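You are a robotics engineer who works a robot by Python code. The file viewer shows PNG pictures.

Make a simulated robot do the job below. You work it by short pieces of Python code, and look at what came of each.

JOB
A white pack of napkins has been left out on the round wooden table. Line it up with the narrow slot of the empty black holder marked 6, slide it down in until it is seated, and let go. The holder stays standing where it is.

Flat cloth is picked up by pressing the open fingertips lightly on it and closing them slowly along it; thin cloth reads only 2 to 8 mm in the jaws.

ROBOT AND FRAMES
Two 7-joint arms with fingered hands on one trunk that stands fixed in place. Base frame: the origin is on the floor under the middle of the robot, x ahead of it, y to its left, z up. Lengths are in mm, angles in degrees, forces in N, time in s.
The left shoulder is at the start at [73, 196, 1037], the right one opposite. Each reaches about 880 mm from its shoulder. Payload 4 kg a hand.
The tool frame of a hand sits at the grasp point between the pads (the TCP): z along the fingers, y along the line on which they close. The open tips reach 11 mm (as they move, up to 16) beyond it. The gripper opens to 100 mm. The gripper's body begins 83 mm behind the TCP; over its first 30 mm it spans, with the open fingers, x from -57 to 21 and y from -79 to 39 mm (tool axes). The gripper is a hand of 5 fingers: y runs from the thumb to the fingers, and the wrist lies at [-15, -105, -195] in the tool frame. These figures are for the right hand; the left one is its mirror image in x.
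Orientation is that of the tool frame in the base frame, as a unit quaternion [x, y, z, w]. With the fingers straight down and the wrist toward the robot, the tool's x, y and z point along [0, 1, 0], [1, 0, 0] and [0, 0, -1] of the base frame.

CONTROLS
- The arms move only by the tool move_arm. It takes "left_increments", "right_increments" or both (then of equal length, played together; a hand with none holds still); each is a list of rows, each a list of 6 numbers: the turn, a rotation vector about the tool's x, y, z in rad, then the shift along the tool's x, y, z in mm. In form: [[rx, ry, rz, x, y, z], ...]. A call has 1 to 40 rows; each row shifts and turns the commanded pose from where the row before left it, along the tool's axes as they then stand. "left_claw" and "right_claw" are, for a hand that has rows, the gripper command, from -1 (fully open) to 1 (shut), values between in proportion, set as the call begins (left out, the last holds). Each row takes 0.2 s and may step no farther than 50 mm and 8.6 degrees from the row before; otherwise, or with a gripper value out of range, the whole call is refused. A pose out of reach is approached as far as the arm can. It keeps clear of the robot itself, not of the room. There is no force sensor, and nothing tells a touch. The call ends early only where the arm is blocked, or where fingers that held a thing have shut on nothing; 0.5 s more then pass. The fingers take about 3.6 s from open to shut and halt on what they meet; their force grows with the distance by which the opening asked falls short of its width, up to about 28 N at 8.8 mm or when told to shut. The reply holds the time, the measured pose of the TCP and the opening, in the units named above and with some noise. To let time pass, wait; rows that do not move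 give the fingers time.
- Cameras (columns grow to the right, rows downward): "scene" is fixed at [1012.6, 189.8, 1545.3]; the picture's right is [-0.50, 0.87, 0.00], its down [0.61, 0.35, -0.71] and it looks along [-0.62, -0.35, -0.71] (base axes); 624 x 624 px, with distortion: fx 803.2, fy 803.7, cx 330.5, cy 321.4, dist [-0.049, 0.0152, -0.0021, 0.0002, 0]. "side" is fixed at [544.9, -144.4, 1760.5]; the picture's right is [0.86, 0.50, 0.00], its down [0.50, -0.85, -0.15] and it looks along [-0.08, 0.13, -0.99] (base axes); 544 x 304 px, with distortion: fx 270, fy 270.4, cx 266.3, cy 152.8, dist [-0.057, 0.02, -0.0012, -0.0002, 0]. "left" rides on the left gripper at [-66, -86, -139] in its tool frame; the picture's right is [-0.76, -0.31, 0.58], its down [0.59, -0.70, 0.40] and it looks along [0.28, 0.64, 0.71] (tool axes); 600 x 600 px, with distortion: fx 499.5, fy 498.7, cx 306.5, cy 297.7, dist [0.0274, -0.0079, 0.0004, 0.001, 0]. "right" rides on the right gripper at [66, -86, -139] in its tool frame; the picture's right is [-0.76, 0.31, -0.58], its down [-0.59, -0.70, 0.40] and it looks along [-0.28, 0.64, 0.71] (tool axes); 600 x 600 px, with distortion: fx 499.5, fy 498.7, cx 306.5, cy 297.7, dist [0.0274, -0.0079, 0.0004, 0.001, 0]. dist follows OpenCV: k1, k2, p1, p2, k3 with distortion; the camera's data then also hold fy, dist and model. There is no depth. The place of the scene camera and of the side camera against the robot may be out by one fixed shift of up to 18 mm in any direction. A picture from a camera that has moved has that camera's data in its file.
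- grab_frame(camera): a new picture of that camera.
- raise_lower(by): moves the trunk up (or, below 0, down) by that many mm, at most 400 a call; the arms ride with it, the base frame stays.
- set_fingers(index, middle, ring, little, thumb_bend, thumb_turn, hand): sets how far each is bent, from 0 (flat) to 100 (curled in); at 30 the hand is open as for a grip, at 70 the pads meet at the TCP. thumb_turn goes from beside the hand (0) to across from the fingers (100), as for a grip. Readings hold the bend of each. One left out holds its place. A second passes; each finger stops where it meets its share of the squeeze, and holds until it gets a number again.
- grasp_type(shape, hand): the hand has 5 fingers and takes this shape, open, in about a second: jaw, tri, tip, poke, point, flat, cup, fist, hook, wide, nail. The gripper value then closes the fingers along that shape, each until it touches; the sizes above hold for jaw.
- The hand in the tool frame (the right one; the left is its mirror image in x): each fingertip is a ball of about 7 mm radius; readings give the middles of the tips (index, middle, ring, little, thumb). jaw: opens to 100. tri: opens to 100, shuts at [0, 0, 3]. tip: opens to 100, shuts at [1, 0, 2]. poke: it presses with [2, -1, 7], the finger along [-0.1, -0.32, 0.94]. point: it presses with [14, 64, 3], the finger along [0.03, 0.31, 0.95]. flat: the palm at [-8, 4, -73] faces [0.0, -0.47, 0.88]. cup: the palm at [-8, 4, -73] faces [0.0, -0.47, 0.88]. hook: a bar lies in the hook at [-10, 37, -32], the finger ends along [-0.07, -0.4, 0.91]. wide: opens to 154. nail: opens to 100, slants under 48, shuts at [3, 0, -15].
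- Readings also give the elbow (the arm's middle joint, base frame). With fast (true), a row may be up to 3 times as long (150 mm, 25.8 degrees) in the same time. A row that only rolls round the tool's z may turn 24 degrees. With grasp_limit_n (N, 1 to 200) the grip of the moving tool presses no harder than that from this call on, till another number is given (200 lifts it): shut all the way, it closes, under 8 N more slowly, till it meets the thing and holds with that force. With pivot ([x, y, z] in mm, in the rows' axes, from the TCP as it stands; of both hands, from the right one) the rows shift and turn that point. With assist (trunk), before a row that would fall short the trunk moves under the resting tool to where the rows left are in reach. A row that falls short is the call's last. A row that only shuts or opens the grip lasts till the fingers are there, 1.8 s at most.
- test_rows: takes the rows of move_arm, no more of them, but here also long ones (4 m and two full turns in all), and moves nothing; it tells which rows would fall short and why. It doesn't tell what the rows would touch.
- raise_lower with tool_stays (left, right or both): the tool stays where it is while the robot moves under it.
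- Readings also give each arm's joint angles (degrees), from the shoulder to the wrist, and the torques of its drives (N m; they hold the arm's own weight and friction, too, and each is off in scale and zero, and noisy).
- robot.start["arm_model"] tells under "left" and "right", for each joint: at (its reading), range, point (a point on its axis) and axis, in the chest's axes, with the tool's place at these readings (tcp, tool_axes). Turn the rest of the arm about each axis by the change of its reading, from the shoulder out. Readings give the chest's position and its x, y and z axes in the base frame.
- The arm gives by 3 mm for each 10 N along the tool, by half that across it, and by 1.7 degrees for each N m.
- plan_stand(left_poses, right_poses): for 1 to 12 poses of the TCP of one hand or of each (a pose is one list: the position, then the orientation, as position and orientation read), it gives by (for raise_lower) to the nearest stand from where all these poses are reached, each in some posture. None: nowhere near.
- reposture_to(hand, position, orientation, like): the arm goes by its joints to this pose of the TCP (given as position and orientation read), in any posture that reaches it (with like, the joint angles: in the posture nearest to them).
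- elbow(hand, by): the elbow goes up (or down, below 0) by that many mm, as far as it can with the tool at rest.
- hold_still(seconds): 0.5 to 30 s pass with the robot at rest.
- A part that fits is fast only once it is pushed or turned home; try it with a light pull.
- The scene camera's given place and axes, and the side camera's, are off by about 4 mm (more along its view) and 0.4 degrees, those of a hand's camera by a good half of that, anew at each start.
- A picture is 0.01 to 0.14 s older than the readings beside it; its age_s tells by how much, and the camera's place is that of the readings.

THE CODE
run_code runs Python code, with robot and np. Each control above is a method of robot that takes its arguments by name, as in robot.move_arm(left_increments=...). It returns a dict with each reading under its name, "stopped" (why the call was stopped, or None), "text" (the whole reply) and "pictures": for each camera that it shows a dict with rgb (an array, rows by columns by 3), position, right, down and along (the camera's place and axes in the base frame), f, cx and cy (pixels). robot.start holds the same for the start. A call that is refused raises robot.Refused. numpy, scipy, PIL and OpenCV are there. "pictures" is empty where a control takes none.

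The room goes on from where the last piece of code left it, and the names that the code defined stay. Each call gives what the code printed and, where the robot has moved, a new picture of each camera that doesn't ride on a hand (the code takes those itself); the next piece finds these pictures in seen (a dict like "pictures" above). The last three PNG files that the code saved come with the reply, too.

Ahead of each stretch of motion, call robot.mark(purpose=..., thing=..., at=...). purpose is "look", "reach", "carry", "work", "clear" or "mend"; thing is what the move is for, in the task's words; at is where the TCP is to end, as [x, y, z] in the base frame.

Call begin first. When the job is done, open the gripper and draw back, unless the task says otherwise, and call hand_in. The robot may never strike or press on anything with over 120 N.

Request:
begin()

```text
The code runs in /workdir/runs/start0.
clock: 0.0
left_position: [608.6, 144.3, 1053.7]
left_orientation: [0.707, 0.707, 0.0, 0.0]
left_gripper_width: 99.8
left_shape: jaw
left_bend: [30.0, 30.0, 30.0, 30.0, 30.0, 98.0]
left_fingertips: [[-5.9, 55.1, 0.1], [10.5, 57.3, 3.7], [27.6, 57.7, 0.2], [43.2, 52.8, -21.4], [0.1, -58.7, 3.5]]
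left_joint angles: [91.6, 27.9, -38.3, 97.9, 50.2, -115.2, 42.0]
left_joint torques: [17.49, 0.14, 5.14, 1.04, -0.38, 0.83, 0.2]
left_elbow: [384.4, 340.5, 1013.5]
right_position: [548.5, -348.8, 1093.9]
right_orientation: [0.708, 0.707, 0.0, 0.0]
right_gripper_width: 99.9
right_shape: jaw
right_bend: [30.0, 30.0, 30.0, 30.0, 30.0, 98.0]
right_fingertips: [[6.1, 54.6, 0.0], [-11.0, 56.8, 3.8], [-28.5, 57.1, 0.4], [-42.2, 52.8, -21.0], [0.6, -57.5, 2.6]]
right_joint angles: [90.1, 52.2, -25.5, 98.2, 64.3, -115.2, 24.4]
right_joint torques: [13.65, 2.15, 5.16, 0.97, -0.32, 0.64, -0.06]
right_elbow: [294.8, -458.9, 1026.7]
trunk travel left (down, up): [-237.0, 509.0]
chest position: [53.6, -0.5, 1040.8]
chest axes: [[0.9842, 0.0, -0.1772], [0.0, 1.0, 0.0001], [0.1772, -0.0001, 0.9842]]
at 0 s; pictures: scene, side
```

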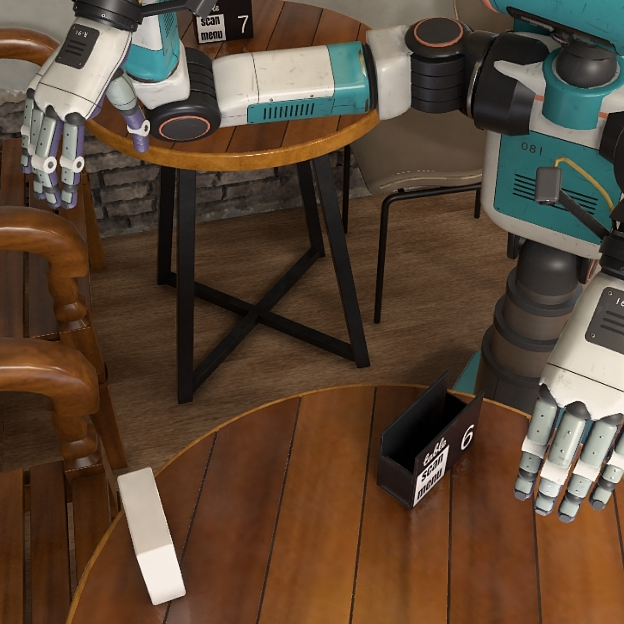

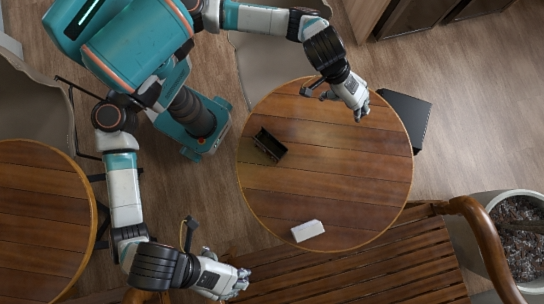

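```python
import cv2, json
from PIL import Image
print(robot.start.keys())
P=robot.start['pictures']
for k,v in P.items():
    print(k,{a:(b if a!='rgb' else b.shape) for a,b in v.items()})
print(robot.start['arm_model'])
def crop(img,x0,y0,x1,y1,s,name):
    c=img[y0:y1,x0:x1]
    c=cv2.resize(c,None,fx=s,fy=s,interpolation=cv2.INTER_CUBIC)
    Image.fromarray(c).save(name)
sc=P['scene']['rgb']; sd=P['side']['rgb']
crop(sc,350,350,510,530,6,'a.png')
crop(sc,90,450,230,620,6,'b.png')
crop(sd,220,90,380,270,6,'c.png')
```

```text
dict_keys(['stopped', 'text', 'clock', 'left_position', 'left_orientation', 'left_gripper_width', 'left_shape', 'left_bend', 'left_fingertips', 'left_joint angles', 'left_joint torques', 'left_elbow', 'right_position', 'right_orientation', 'right_gripper_width', 'right_shape', 'right_bend', 'right_fingertips', 'right_joint angles', 'right_joint torques', 'right_elbow', 'trunk travel left (down, up)', 'chest position', 'chest axes', 'pictures', 'arm_model'])
scene {'position': array([1012.6,  189.8, 1545.3]), 'right': array([-0.4964,  0.8681,  0.    ]), 'down': array([ 0.6121,  0.35  , -0.7091]), 'along': array([-0.6156, -0.352 , -0.7051]), 'f': 803.2, 'cx': 330.5, 'cy': 321.4, 'fy': 803.7, 'dist': array([-0.049 ,  0.0152, -0.0021,  0.0002,  0.    ]), 'model': 'radial', 'age_s': 0.093, 'rgb': (624, 624, 3)}
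right {'position': array([ 462.8, -282.7, 1235.3]), 'right': array([ 0.306 , -0.7567,  0.5777]), 'down': array([-0.7032, -0.5887, -0.3985]), 'along': array([ 0.6417, -0.2843, -0.7123]), 'f': 499.5, 'cx': 306.5, 'cy': 297.7, 'fy': 498.7, 'dist': array([ 0.0274, -0.0079,  0.0004,  0.001 ,  0.    ]), 'model': 'radial', 'age_s': 0.014, 'rgb': (600, 600, 3)}
left {'position': array([ 520.5,   77.2, 1192.5]), 'right': array([-0.307 , -0.7572, -0.5766]), 'down': array([-0.7044,  0.5882, -0.3974]), 'along': array([ 0.6401,  0.2842, -0.7139]), 'f': 499.5, 'cx': 306.5, 'cy': 297.7, 'fy': 498.7, 'dist': array([ 0.0274, -0.0079,  0.0004,  0.001 ,  0.    ]), 'model': 'radial', 'age_s': 0.042, 'rgb': (600, 600, 3)}
side {'position': array([ 544.9, -144.4, 1760.5]), 'right': array([0.8639, 0.5036, 0.    ]), 'down': array([ 0.4979, -0.8541, -0.1502]), 'along': array([-0.0756,  0.1297, -0.9887]), 'f': 270.0, 'cx': 266.3, 'cy': 152.8, 'fy': 270.4, 'dist': array([-0.057 ,  0.02  , -0.0012, -0.0002,  0.    ]), 'model': 'radial', 'age_s': 0.081, 'rgb': (304, 544, 3)}
{'left': {'at': [91.56, 27.92, -38.26, 97.85, 50.25, -115.17, 42.04], 'range': [[-66.0, 170.0], [-23.0, 147.0], [-147.0, 147.0], [2.0, 144.0], [-164.0, 164.0], [-115.0, 115.0], [-172.0, 172.0]], 'point': [[19.4, 125.3, 0.2], [19.4, 196.3, 0.2], [110.4, 244.5, 2.7], [330.7, 340.3, 32.7], [373.2, 290.7, 116.0], [404.4, 160.2, 284.5], [444.7, 160.2, 247.2]], 'axis': [[0.0, -1.0, 0.0001], [-0.0276, 0.0001, 0.9996], [-0.8833, -0.4682, -0.0244], [0.3846, -0.6938, -0.6088], [-0.1449, 0.606, -0.7822], [-0.4549, -0.7428, -0.4912], [-0.7336, -0.0001, 0.6796]], 'slides': [False, False, False, False, False, False, False], 'tcp': [542.4, 145.2, 111.3], 'tool_axes': [[-0.0002, 1.0, -0.0001], [0.9842, 0.0002, 0.1769], [0.1769, -0.0001, -0.9842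]]}, 'right': {'at': [90.08, 52.18, -25.51, 98.16, 64.28, -115.17, 24.35], 'range': [[-66.0, 170.0], [-23.0, 147.0], [-147.0, 147.0], [2.0, 144.0], [-164.0, 164.0], [-115.0, 115.0], [-172.0, 172.0]], 'point': [[19.4, -125.1, 0.2], [19.4, -196.1, 0.3], [82.6, -277.5, 0.4], [240.2, -459.2, 28.1], [285.3, -444.0, 122.7], [338.7, -363.5, 315.2], [379.1, -363.5, 277.8]], 'axis': [[0.0, -1.0, 0.0001], [0.0018, -0.0001, -1.0], [0.6131, -0.79, 0.0012], [-0.7137, -0.5533, 0.4295], [0.2482, 0.3736, 0.8938], [0.2803, -0.9109, 0.3029], [0.7337, -0.0002, -0.6795]], 'slides': [False, False, False, False, False, False, False], 'tcp': [476.8, -348.6, 142.0], 'tool_axes': [[-0.0001, 1.0, -0.0004], [0.9842, 0.0002, 0.1771], [0.1771, -0.0004, -0.9842]]}}
at 0 s; pictures: a.png, b.png, c.png
```

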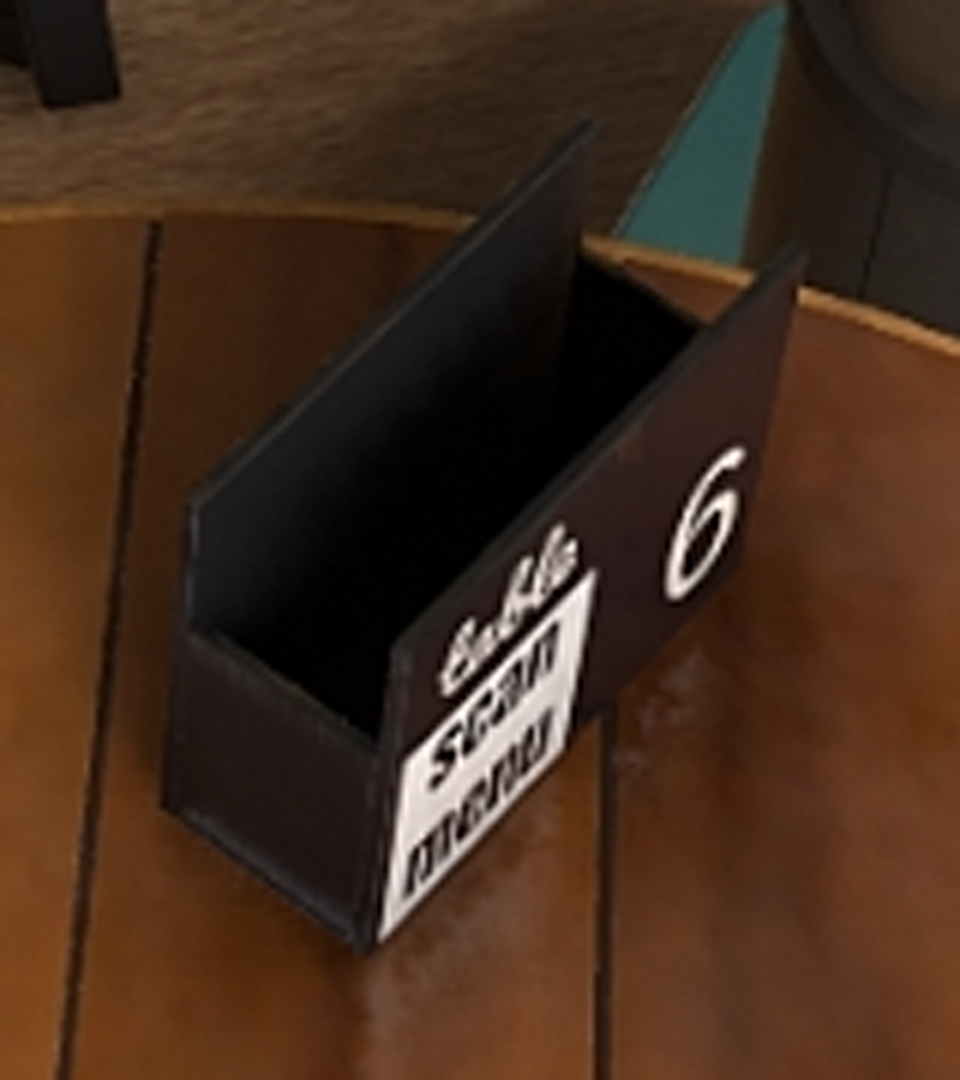

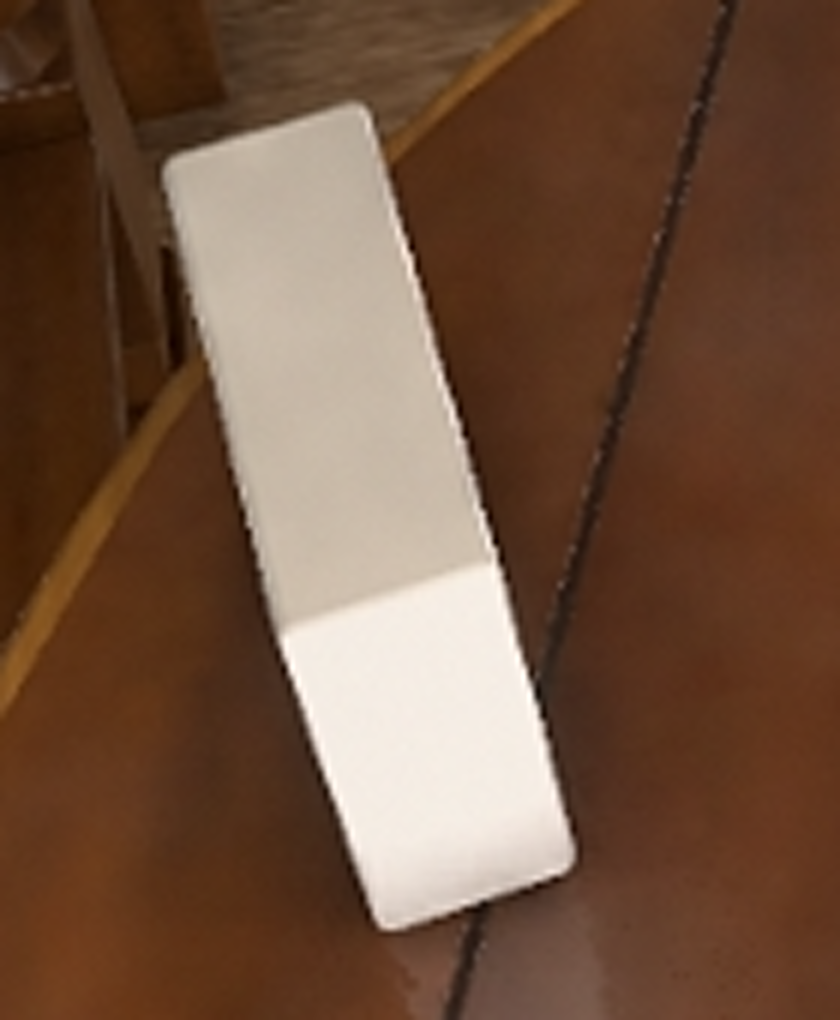

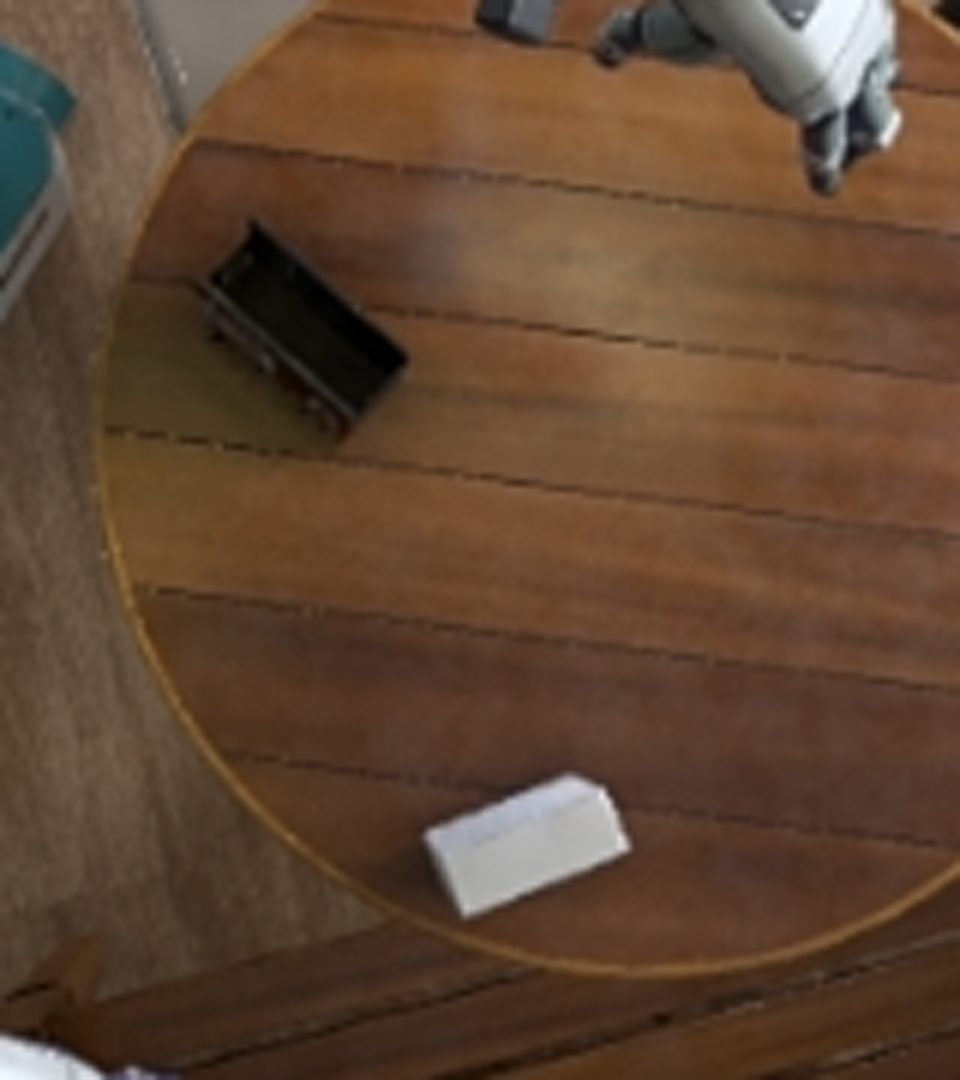

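```python
from scipy.spatial.transform import Rotation as Rot
from scipy.optimize import least_squares
def K(c): return np.array([[c['f'],0,c['cx']],[0,c['fy'],c['cy']],[0,0,1.]])
def Rm(c): return np.array([c['right'],c['down'],c['along']],float)
def ray(c,uv):
    p=cv2.undistortPoints(np.array([[uv]],float),K(c),np.array(c['dist'],float))[0,0]
    d=Rm(c).T@np.array([p[0],p[1],1.]); return np.array(c['position'],float),d/np.linalg.norm(d)
def proj(c,X):
    X=np.atleast_2d(np.array(X,float)); Y=(X-np.array(c['position']))@Rm(c).T
    return cv2.projectPoints(Y,np.zeros(3),np.zeros(3),K(c),np.array(c['dist'],float))[0][:,0]
def tri(obs):
    A=np.zeros((3,3));b=np.zeros(3);rs=[]
    for c,uv in obs:
        o,d=ray(c,uv);M=np.eye(3)-np.outer(d,d);A+=M;b+=M@o;rs.append((o,M))
    X=np.linalg.solve(A,b)
    return X,[round(float(np.linalg.norm(M@(X-o))),1) for o,M in rs]
def onz(c,uv,z):
    o,d=ray(c,uv);return o+d*(z-o[2])/d[2]
def cp(x,y,x0,y0,s): return ((x+.5)/s-.5+x0,(y+.5)/s-.5+y0)
S=P['scene'];D=P['side']
np.set_printoptions(precision=1,suppress=True)
# holder top corners
hs={'far-':(592,120),'near-':(192,500),'far+':(803,248),'near+':(398,648)}
hd={'far-':(197,285),'near-':(352,422),'far+':(252,220),'near+':(408,358)}
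for k in hs: print(k,*tri([(S,cp(*hs[k],350,350,6)),(D,cp(*hd[k],220,90,6))]))
ps={'A':(163,160),'B':(367,98),'C':(498,565),'D':(281,634)}
pd={'A':(465,917),'B':(437,862),'C':(603,790),'D':(632,848)}
for k in ps: print(k,*tri([(S,cp(*ps[k],90,450,6)),(D,cp(*pd[k],220,90,6))]))
print(tri([(S,cp(578,868,90,450,6)),(D,cp(572,772,220,90,6))]))
Image.fromarray(P['left']['rgb']).save('a.png');Image.fromarray(P['right']['rgb']).save('b.png')
```

```text
far- [405.7  -0.7 848.2] [1.0, 1.0]
near- [522.9 -25.6 845.7] [0.6, 0.6]
far+ [413.9  47.7 846.9] [0.0, 0.0]
near+ [532.8  21.6 845.2] [1.7, 1.7]
A [ 712.5 -231.8  853.7] [2.6, 2.6]
B [ 684.2 -212.9  850.5] [0.9, 0.9]
C [ 745.1 -135.   852.7] [2.7, 2.7]
D [ 773.4 -154.7  856.9] [3.3, 3.3]
(array([ 746.1, -134.2,  750.5]), [3.2, 3.2])
at 0 s; pictures: a.png, b.png
```

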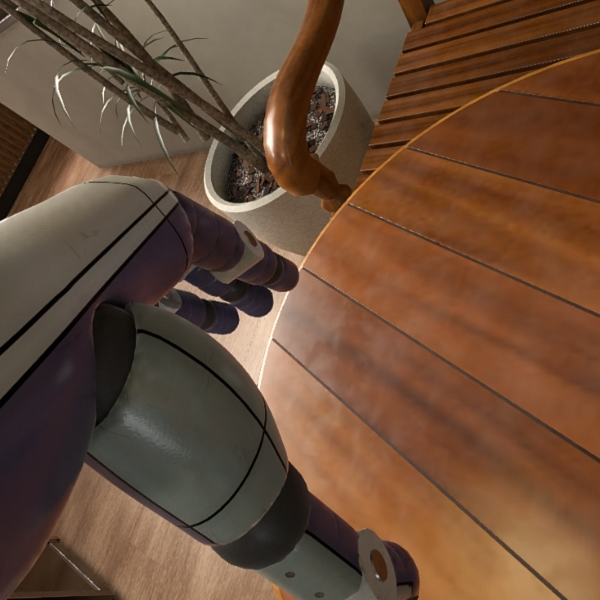

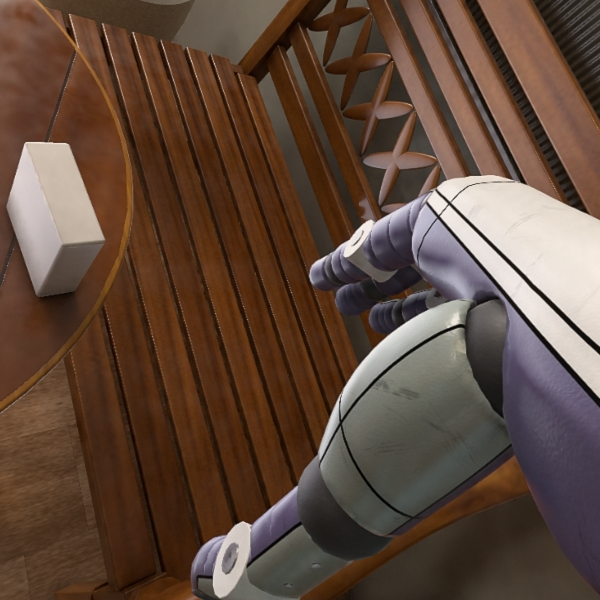

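```python
RC=P['right']
crop(RC['rgb'],0,130,130,310,6,'a.png')
crop(sd,280,205,340,255,16,'b.png')
crop(sd,240,118,300,173,16,'c.png')
```

```text
at 0 s; pictures: a.png, b.png, c.png
```

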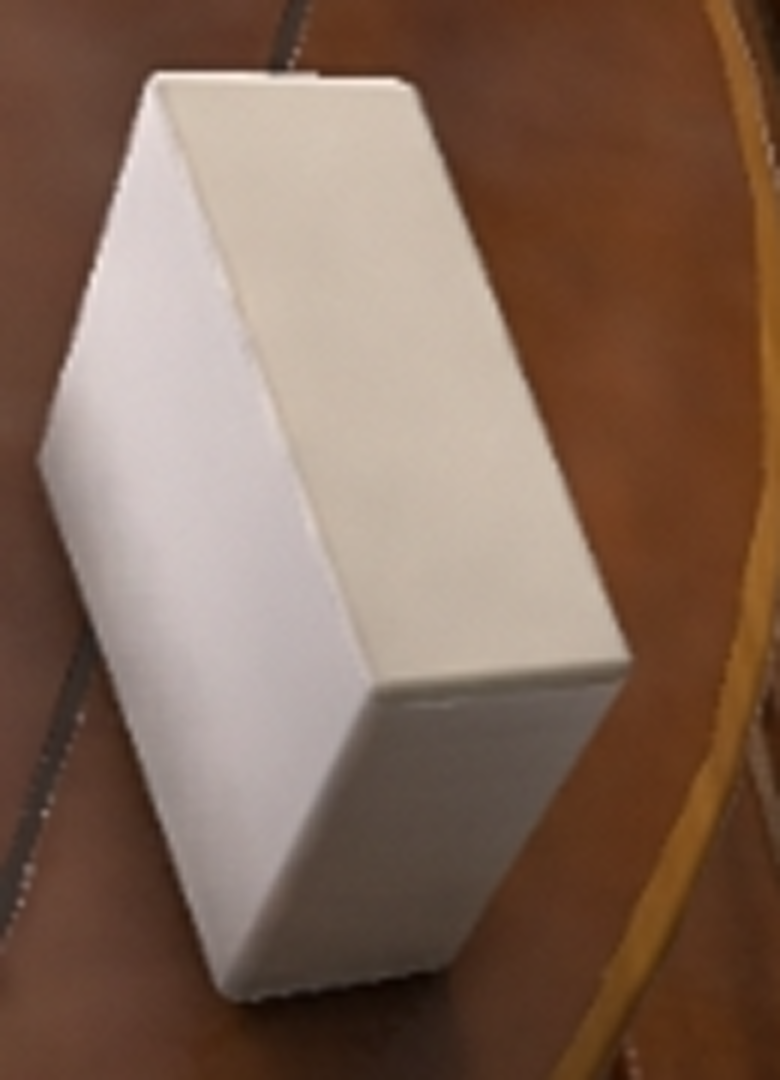

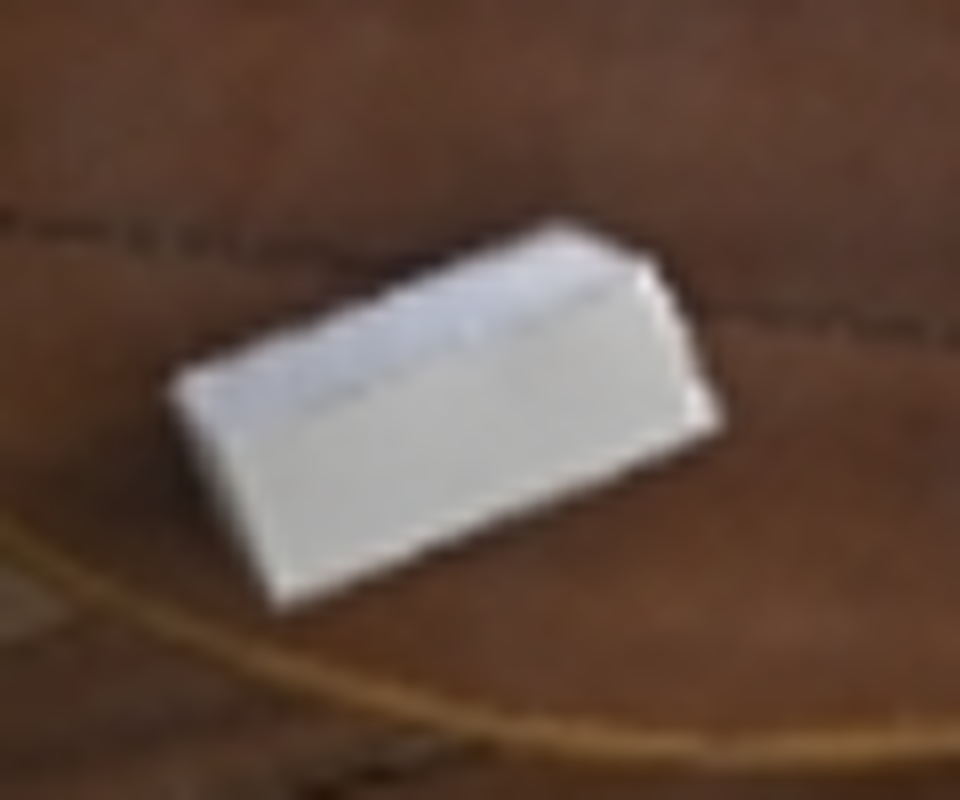

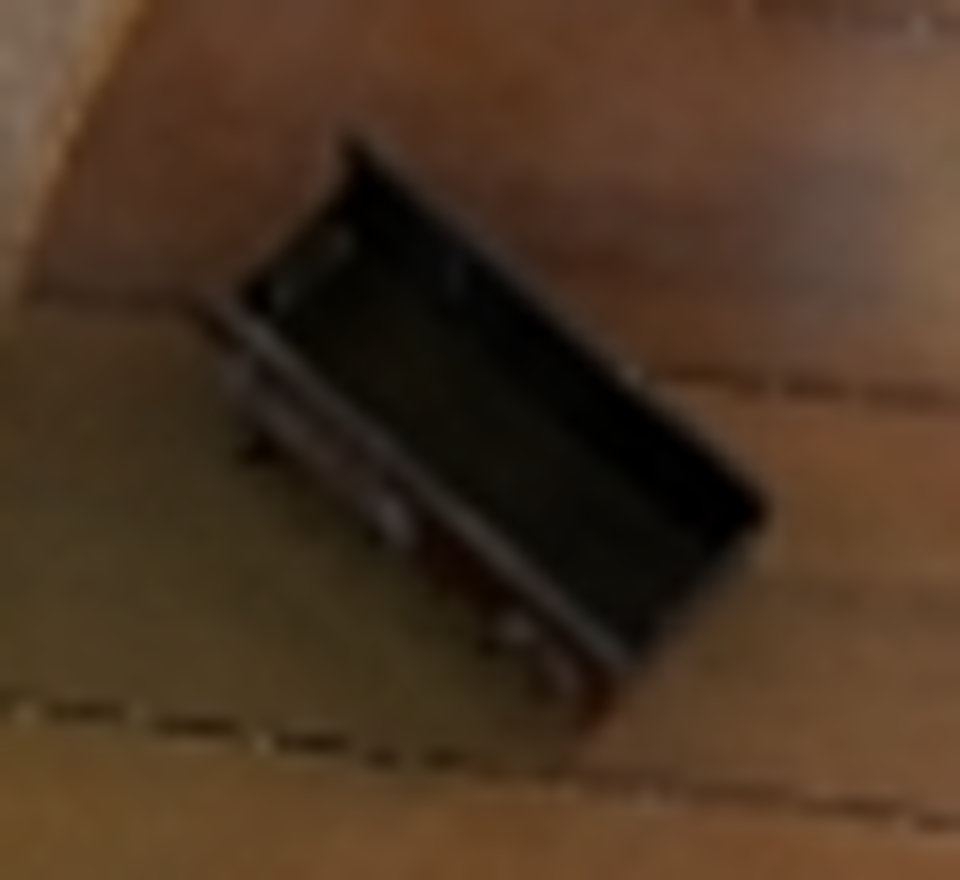

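```python
st=robot.start
def tips(r,h):
    R=Rot.from_quat(r[h+'_orientation']).as_matrix()
    return np.array(r[h+'_position'])+np.array(r[h+'_fingertips'])@R.T
def over(c,pts,x0,y0,x1,y1,s,name,lines=(),rad=None,gain=1.0,img=None):
    im=(c['rgb'] if img is None else img)[y0:y1,x0:x1]
    im=cv2.resize(im,None,fx=s,fy=s,interpolation=cv2.INTER_CUBIC)
    if gain!=1: im=(255*(im/255.)**(1/gain)).astype(np.uint8)
    im=np.ascontiguousarray(im)
    if len(pts):
        uv=(proj(c,pts)-[x0,y0]+.5)*s-.5
        for i,p in enumerate(uv):
            if rad:
                r=rad*c['f']/((np.array(pts[i])-c['position'])@c['along'])*s
                cv2.circle(im,tuple(int(round(a)) for a in p),int(r),(0,255,0),1)
            cv2.circle(im,tuple(int(round(a)) for a in p),2,(255,0,0),-1)
        for a,b in lines: cv2.line(im,tuple(int(round(x)) for x in uv[a]),tuple(int(round(x)) for x in uv[b]),(0,255,0),1,cv2.LINE_AA)
    if name: Image.fromarray(im).save(name)
    return im
over(S,tips(st,'left'),500,430,624,540,8,'a.png',rad=7)
over(S,tips(st,'right'),10,110,170,220,7,'b.png',rad=7)
i1=over(D,tips(st,'left'),310,75,380,130,12,None,rad=7)
i2=over(D,tips(st,'right'),190,240,260,304,12,None,rad=7)
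Image.fromarray(np.vstack([i1,i2])).save('c.png')
```

```text
at 0 s; pictures: a.png, b.png, c.png
```

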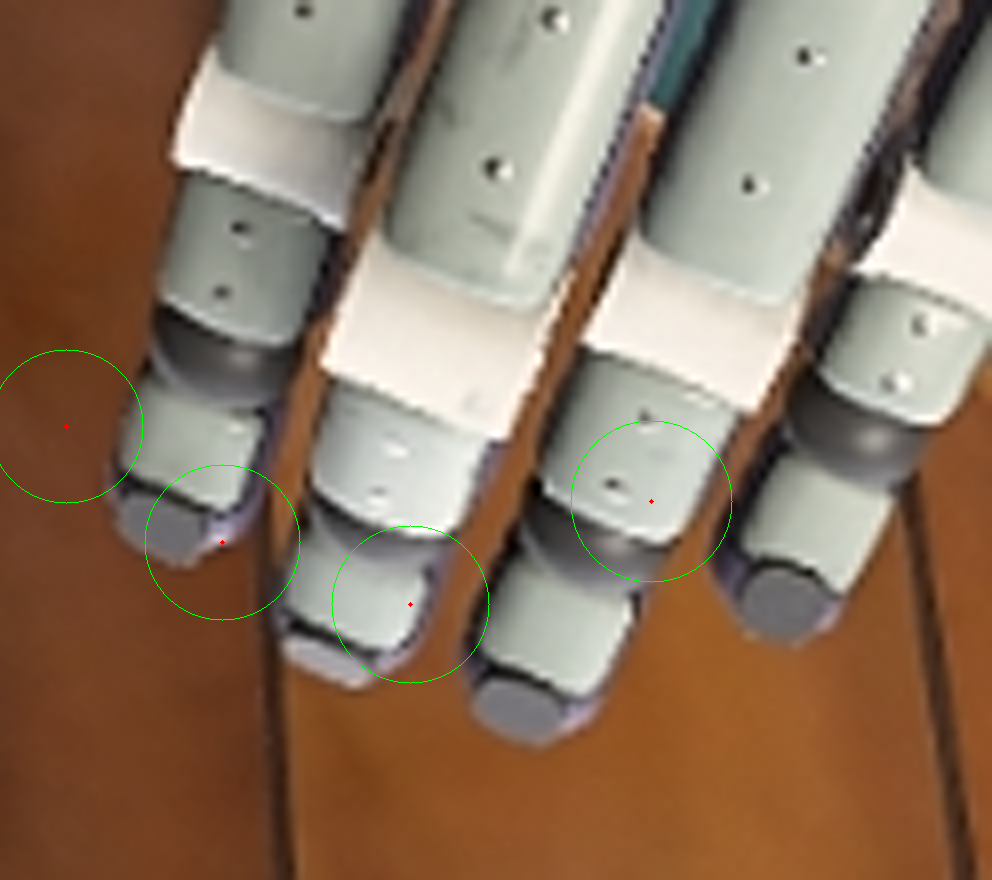

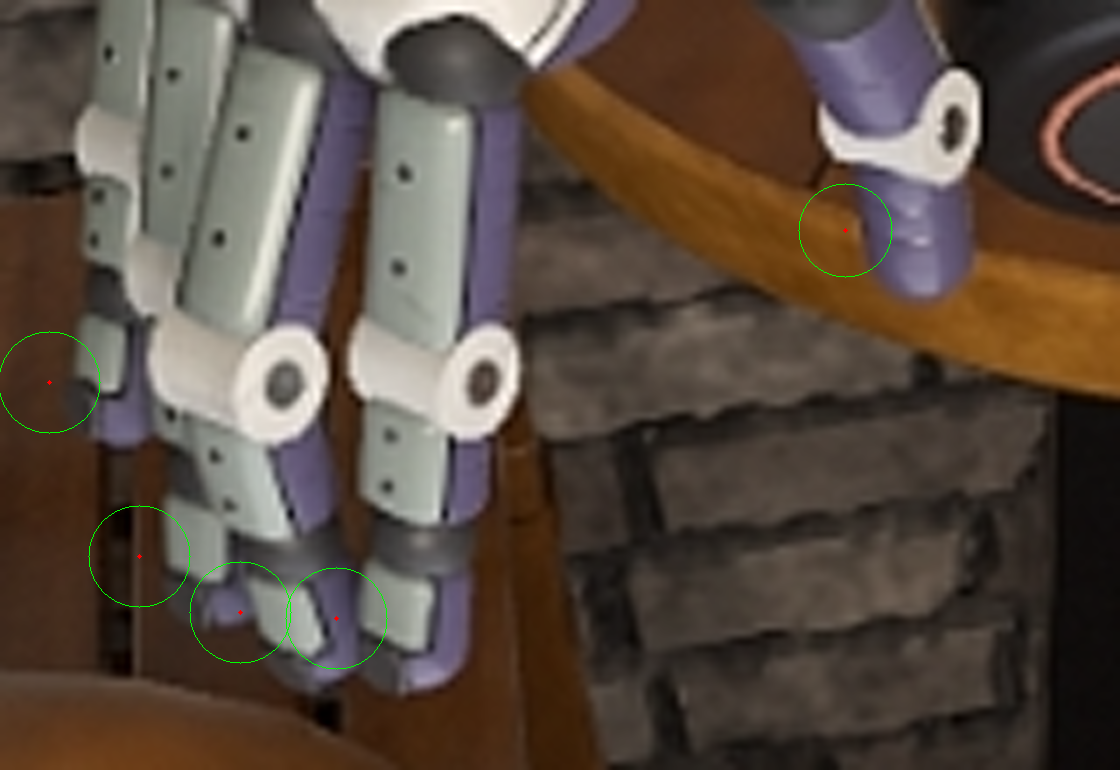

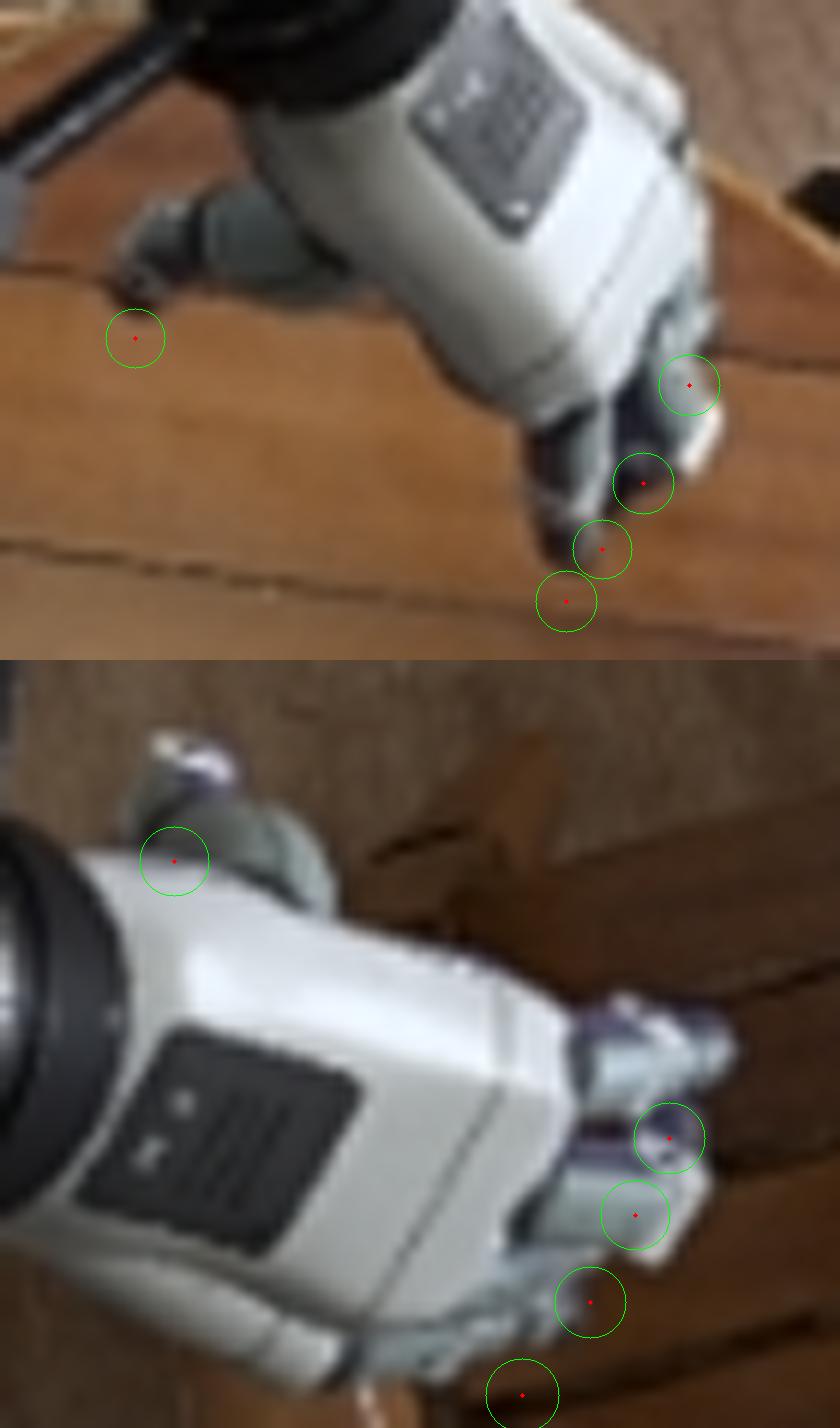

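```python
def adj(c,dp,dr):
    c2=dict(c);R=Rot.from_rotvec(np.radians(dr)).as_matrix()
    c2['position']=np.array(c['position'])+dp
    for k in('right','down','along'):c2[k]=R@np.array(c[k])
    return c2
def adjh(c,dp,dr):  # offsets in the camera's own axes
    M=Rm(c).T; return adj(c,M@dp,M@dr)
def bpt(cx,cy,yaw,L,W,z,a,b):
    t=np.radians(yaw);u=np.array([np.cos(t),np.sin(t)]);v=np.array([-u[1],u[0]])
    return np.r_[np.array([cx,cy])+a*L/2*u+b*W/2*v,z]
tl=tips(st,'left');tr=tips(st,'right')
# observations: (camera key, cam, kind, spec, uv, sigma px)
OB=[]
for i,p in enumerate([(182,488),(348,612),(540,668),(790,568)]): OB.append(('S',S,'pt',tl[i],cp(*p,500,430,8),2.5))
for i,p in [(0,(415,642)),(1,(312,640)),(4,(920,250)),(3,(120,398))]: OB.append(('S',S,'pt',tr[i],cp(*p,10,110,7),2.0))
OB+=[('D',D,'pt',tl[4],cp(143,283,310,75,12),1),('D',D,'pt',tl[0],cp(567,540,310,75,12),1),('D',D,'pt',tr[0],cp(703,388,190,240,12),1),('D',D,'pt',tr[4],cp(200,108,190,240,12),1.2)]
# pack: a=+1 far end, b=+1 toward left/robot side
for s_,p in [((-1,-1,1),(161,158)),((-1,1,1),(367,96)),((1,1,1),(499,563)),((1,-1,1),(280,634)),((1,1,0),(580,870)),((1,-1,0),(381,938))]: OB.append(('S',S,'pack',s_,cp(*p,90,450,6),.6))
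for s_,p in [((-1,-1,1),(636,660)),((-1,1,1),(374,690)),((1,1,1),(149,68)),((1,-1,1),(412,76)),((1,1,0),(36,460)),((-1,1,0),(222,1005)),((-1,-1,0),(447,970))]: OB.append(('R',RC,'pack',s_,cp(*p,0,130,6),.6))
for s_,p in [((-1,-1,1),(277,614)),((1,1,1),(652,258)),((1,-1,1),(728,425)),((1,1,0),(563,217)),((-1,1,0),(168,382))]: OB.append(('D',D,'pack',s_,cp(*p,280,205,16),.5))
# holder outer corners: a=+1 toward +x, b=+1 toward +y
for s_,p in [((-1,-1,1),(588,116)),((1,-1,1),(188,498)),((-1,1,1),(808,249)),((1,1,1),(405,652)),((1,-1,0),(162,808)),((1,1,0),(372,957))]: OB.append(('S',S,'hold',s_,cp(*p,350,350,6),.6))
for s_,p in [((-1,-1,1),(195,308)),((1,-1,1),(620,682)),((-1,1,1),(352,125)),((1,1,1),(780,500))]: OB.append(('D',D,'hold',s_,cp(*p,240,118,16),.6))
def cams(x,k,c):
    if k=='S':return adj(c,x[0:3]+x[3:6],x[6:9])
    if k=='D':return adj(c,x[0:3]+x[9:12],x[12:15])
    if k=='R':return adjh(c,x[15:18],x[18:21])
def mpt(x,kind,s_):
    if kind=='pt':return s_
    if kind=='pack':return bpt(*x[22:27],x[21]+s_[2]*x[27],s_[0],s_[1])
    if kind=='hold':return bpt(*x[28:33],x[21]+s_[2]*x[33],s_[0],s_[1])
def res(x):
    r=[x[0:3]/10,x[3:6]/3,x[6:9]/.3,x[9:12]/3,x[12:15]/.3,x[15:18]/1.6,x[18:21]/.2]
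    for k,c,kind,s_,uv,sg in OB: r.append((proj(cams(x,k,c),mpt(x,kind,s_))[0]-uv)/sg)
    return np.concatenate(r)
x0=np.r_[np.zeros(21),750,728,-183,52,100,35,100,469,11,-12,121,50,95]
so=least_squares(res,x0);X=so.x;sdv=np.sqrt(np.diag(np.linalg.inv(so.jac.T@so.jac)))
np.set_printoptions(precision=2,suppress=True,linewidth=150)
print(X[:21]);print(X[21:]);print(sdv[21:]);print(so.fun[21:].reshape(-1,2).T)
```

```text
[  1.47 -12.15   2.59  -0.92   0.82  -2.55   0.01   0.09   0.19   1.05  -1.92   2.79  -0.04  -0.09  -0.18  -0.3    0.06  -0.35   0.    -0.04  -0.02]
[ 752.43  731.99 -196.56   51.32   97.36   35.01  104.11  471.7    -1.36  -11.73  123.24   50.65   98.58]
[2.43 0.94 1.05 0.21 0.47 0.32 0.91 1.53 0.95 0.29 0.88 0.58 1.18]
[[ 0.57  0.14  0.07 -0.06 -0.06  0.31  0.    0.4  -0.03  0.3  -0.62  0.31  0.31 -0.97 -0.54  0.1   0.32  1.05 -0.03 -0.19 -0.18  0.51 -0.35 -0.77
   1.01  0.51  0.27 -1.09  0.14  0.52  0.05 -0.75 -0.4   1.29  0.05 -0.97 -0.07  0.18 -0.12 -0.24]
 [-0.03 -0.35  0.05 -0.03  0.06 -0.24  0.19  0.46  0.01  0.11  0.57  1.06 -0.76 -0.39  0.88  0.8  -0.28 -0.47  0.83 -0.1  -0.49 -0.19  1.37 -0.26
  -1.14 -0.82  1.12  0.41  0.51 -0.29  0.08  0.05  0.08  0.01 -0.1   0.05 -1.23 -0.84  0.1  -0.09]]
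at 0 s; pictures: none, as the robot has not moved
```

```python
def avg(cam,n=8):
    fs=[robot.grab_frame(camera=cam) for _ in range(n)]
    c=dict(fs[-1]['pictures'][cam]);c['f32']=np.mean([f['pictures'][cam]['rgb'].astype(np.float32) for f in fs],0)
    c['rgb']=np.clip(c['f32']+.5,0,255).astype(np.uint8)
    for k in('position','right','down','along'):c[k]=np.mean([f['pictures'][cam][k] for f in fs],0)
    return c,fs[-1]
Sa,f=avg('scene',12);print(f['text'])
Da,f=avg('side',12)
S2=cams(X,'S',Sa);D2=cams(X,'D',Da)
def boxpts(cx,cy,yaw,L,W,z0,z1): return np.array([bpt(cx,cy,yaw,L,W,z,a,b) for z in(z0,z1) for a,b in((-1,-1),(1,-1),(1,1),(-1,1))])
BL=[(0,1),(1,2),(2,3),(3,0),(4,5),(5,6),(6,7),(7,4),(0,4),(1,5),(2,6),(3,7)]
def br(c,g=2.5): return np.clip(255*(c['f32']/255)**(1/g)*1.3,0,255).astype(np.uint8)
over(S2,[],365,360,495,515,7,'a.png',img=br(Sa))
over(D2,[],240,118,300,173,16,'b.png',img=br(Da))
for z in range(805,835,5): print(z,(proj(S2,[bpt(*X[28:33],z,1,-.9),bpt(*X[28:33],z,1,.9),bpt(*X[28:33],z,-1,-.9)])-[350,350]+.5).ravel()*6)
def Ryaw(y): return Rot.from_euler('z',y,degrees=True)*Rot.from_quat([.70710678,.70710678,0,0])
ps_=[[732,-196.6,900,*Ryaw(51.3).as_quat()],[732,-196.6,840,*Ryaw(51.3).as_quat()],[471.7,-1.4,970,*Ryaw(-11.7).as_quat()],[471.7,-1.4,842,*Ryaw(-11.7).as_quat()]]
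print(robot.plan_stand(right_poses=[[float(a) for a in p] for p in ps_])['text'])
```

```text
taken
805 [185.09 656.63 379.09 793.38 574.89 276.83]
810 [186.32 640.83 381.15 777.76 577.47 260.65]
815 [187.55 624.89 383.22 762.02 580.07 244.35]
820 [188.8  608.82 385.31 746.14 582.69 227.93]
825 [190.05 592.62 387.41 730.13 585.32 211.39]
830 [191.31 576.29 389.53 713.99 587.98 194.72]
by: -100.0
at 0 s; pictures: scene, side, a.png, b.png
```

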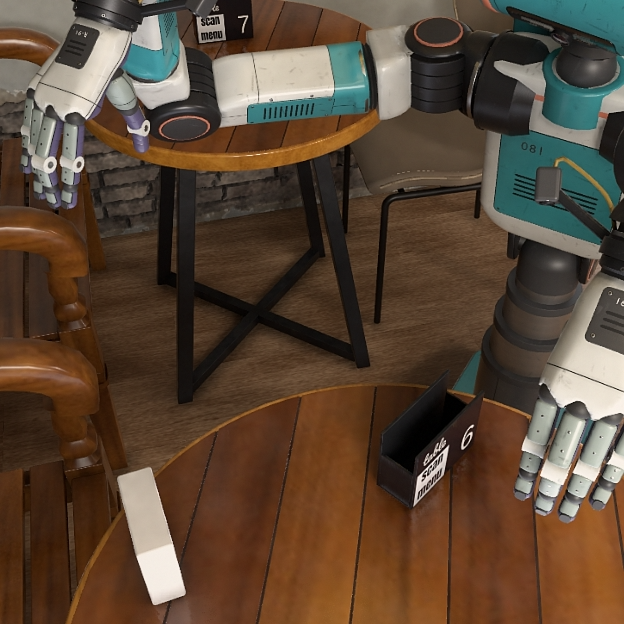

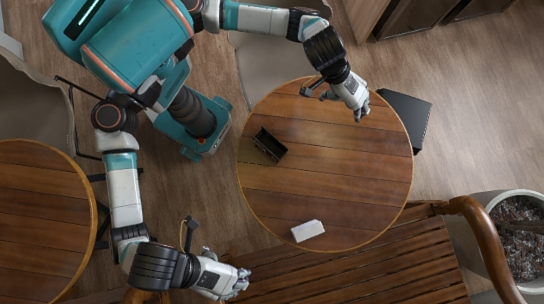

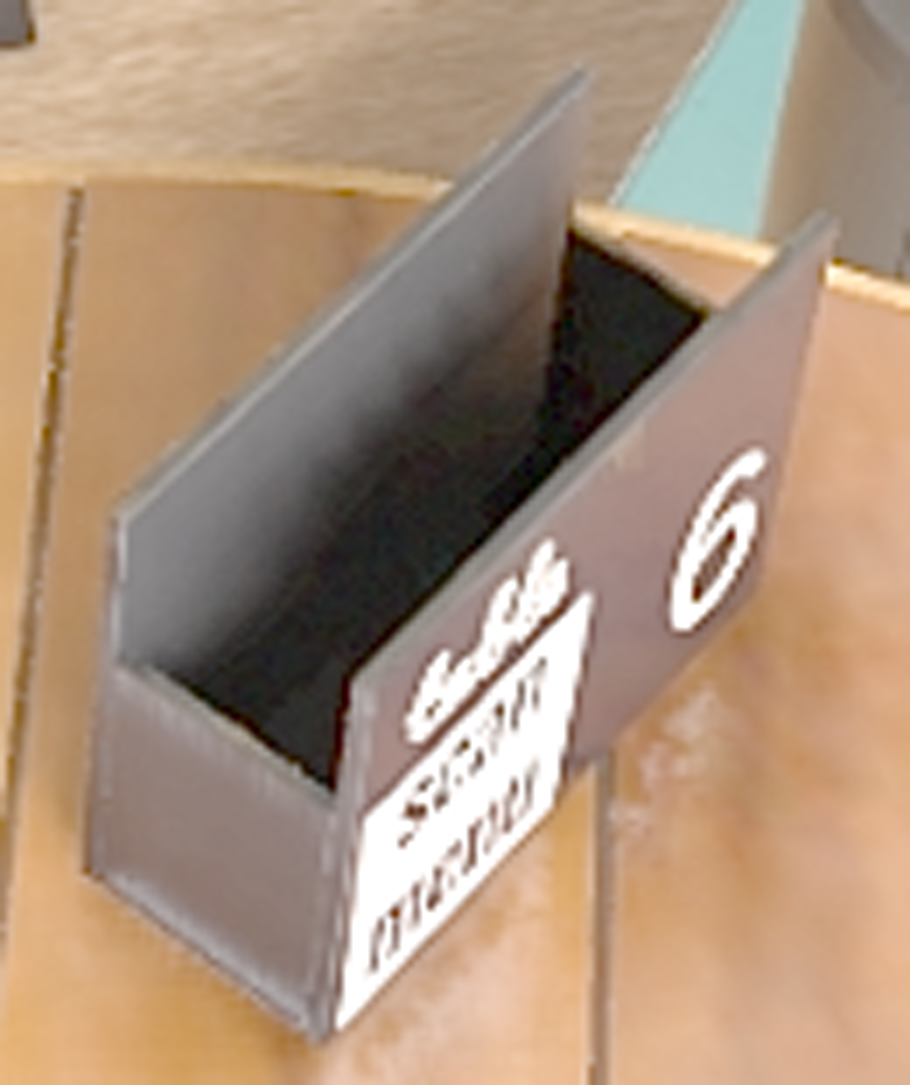

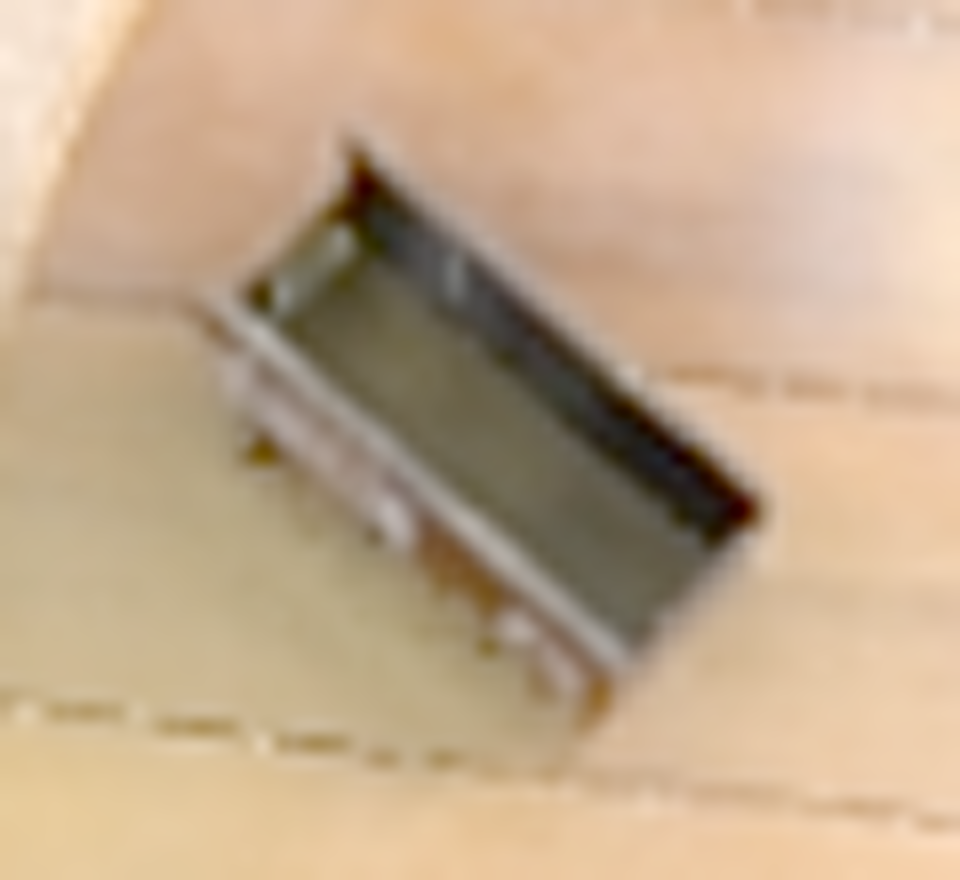

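```python
from scipy.spatial.transform import Slerp
def rows_from(p0,R0,poses):
    rows=[];p=np.array(p0,float);R=R0
    for p1,R1 in poses:
        rows.append([*map(float,(R.inv()*R1).as_rotvec()),*map(float,R.inv().apply(np.array(p1,float)-p))]);p=np.array(p1,float);R=R1
    return rows
p0=np.array(st['right_position']);R0=Rot.from_quat(st['right_orientation'])
wp=[([732,-196.6,900],Ryaw(51.3)),([732,-196.6,840],Ryaw(51.3)),([732,-196.6,900],Ryaw(51.3)),([600,-100,970],Ryaw(20)),([471.7,-1.4,970],Ryaw(-11.7)),([471.7,-1.4,900],Ryaw(-11.7)),([471.7,-1.4,842],Ryaw(-11.7))]
print(robot.test_rows(right_increments=rows_from(p0,R0,wp))['text'])
for p,R in wp: print(p,robot.plan_stand(right_poses=[[*map(float,p),*map(float,R.as_quat())]])['text'])
AM=st['arm_model']
def fk(h,q,r=st):
    m=AM[h];R=np.eye(3);t=np.zeros(3);pts=[]
    for i in range(7):
        a=np.array(m['axis'][i]);p=np.array(m['point'][i]);pts.append(R@p+t)
        Ri=Rot.from_rotvec(a/np.linalg.norm(a)*np.radians(q[i]-m['at'][i])).as_matrix()
        t=R@(p-Ri@p)+t;R=R@Ri
    C=np.array(r['chest axes']).T;c=np.array(r['chest position'])
    return C@(R@np.array(m['tcp'])+t)+c,C@R@np.array(m['tool_axes']).T,np.array(pts)@C.T+c
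print(fk('right',st['right_joint angles']))
```

```text
every row is in reach
right fingertips at the last pose, as now bent (base frame): [[526.0, -7.0, 844.0], [524.0, -24.0, 840.0], [521.0, -40.0, 844.0], [514.0, -54.0, 865.0], [414.0, 10.0, 841.0]]
[732, -196.6, 900] by: -100.0
[732, -196.6, 840] by: -200.0
[732, -196.6, 900] by: -100.0
[600, -100, 970] by: 0.0
[471.7, -1.4, 970] by: 0.0
[471.7, -1.4, 900] by: 0.0
[471.7, -1.4, 842] by: 0.0
(array([ 547.77, -349.12, 1096.25]), array([[ 0.,  1.,  0.],
       [ 1., -0., -0.],
       [-0.,  0., -1.]]), array([[  72.73, -125.6 , 1037.55],
       [  72.75, -196.6 , 1037.64],
       [ 134.94, -278.02, 1026.56],
       [ 294.89, -459.78, 1025.94],
       [ 355.97, -444.56, 1111.11],
       [ 442.48, -364.  , 1291.15],
       [ 475.62, -364.01, 1247.19]]))
at 0 s; pictures: scene, side
```

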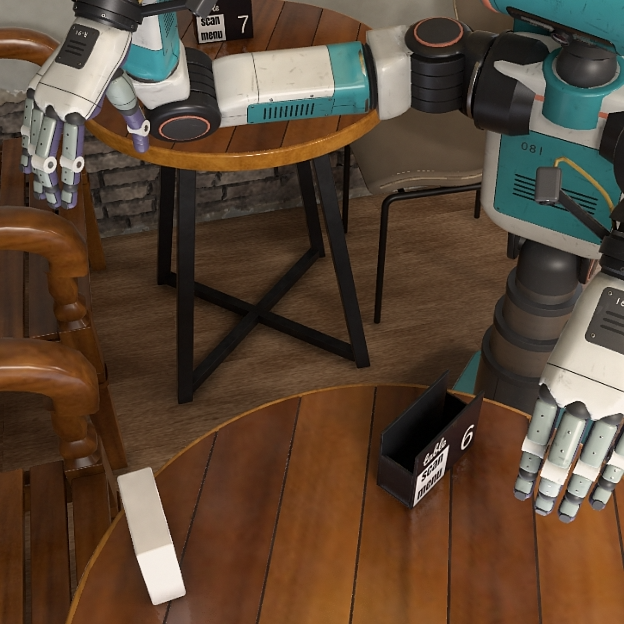

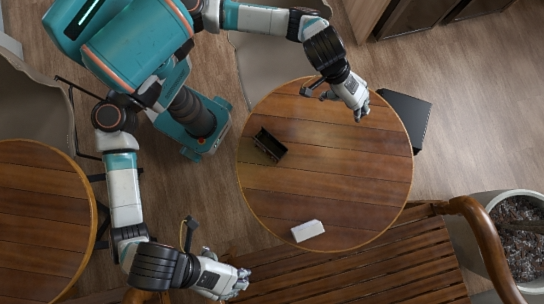

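```python
robot.mark(purpose="reach",thing="white pack of napkins",at=[731,-195,840])
r=robot.set_fingers(index=20,middle=20,ring=0,little=0,thumb_bend=20,hand='right')
print(r['text'])
```

```text
clock: 1.3
left_position: [608.6, 144.2, 1053.7]
left_orientation: [0.707, 0.707, 0.0, 0.0]
left_gripper_width: 99.8
left_shape: jaw
left_bend: [30.0, 30.0, 30.0, 30.0, 30.0, 98.0]
left_fingertips: [[-5.9, 55.1, 0.1], [10.5, 57.3, 3.7], [27.6, 57.7, 0.2], [43.2, 52.8, -21.4], [0.1, -58.7, 3.5]]
left_joint angles: [91.6, 27.9, -38.3, 97.9, 50.2, -115.2, 42.0]
left_joint torques: [17.62, 0.48, 4.86, 0.68, -0.38, 0.85, 0.24]
left_elbow: [384.4, 340.5, 1013.5]
right_position: [548.5, -348.8, 1093.9]
right_orientation: [0.708, 0.707, 0.0, 0.0]
right_gripper_width: 116.4
right_shape: fingers
right_bend: [21.0, 20.0, 5.0, 6.0, 7.0, 100.0]
right_fingertips: [[8.3, 69.1, -6.6], [-11.2, 74.1, -1.4], [-31.9, 87.3, -20.1], [-52.3, 68.7, -32.3], [-0.5, -60.3, 2.2]]
right_joint angles: [90.1, 52.2, -25.5, 98.2, 64.3, -115.2, 24.3]
right_joint torques: [13.88, 2.13, 5.16, 1.15, -0.34, 0.63, -0.06]
right_elbow: [294.8, -458.9, 1026.7]
trunk travel left (down, up): [-237.0, 509.0]
chest position: [53.6, -0.5, 1040.8]
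chest axes: [[0.9842, 0.0, -0.1772], [0.0, 1.0, 0.0001], [0.1772, -0.0001, 0.9842]]
at 1 s; pictures: scene, side
```

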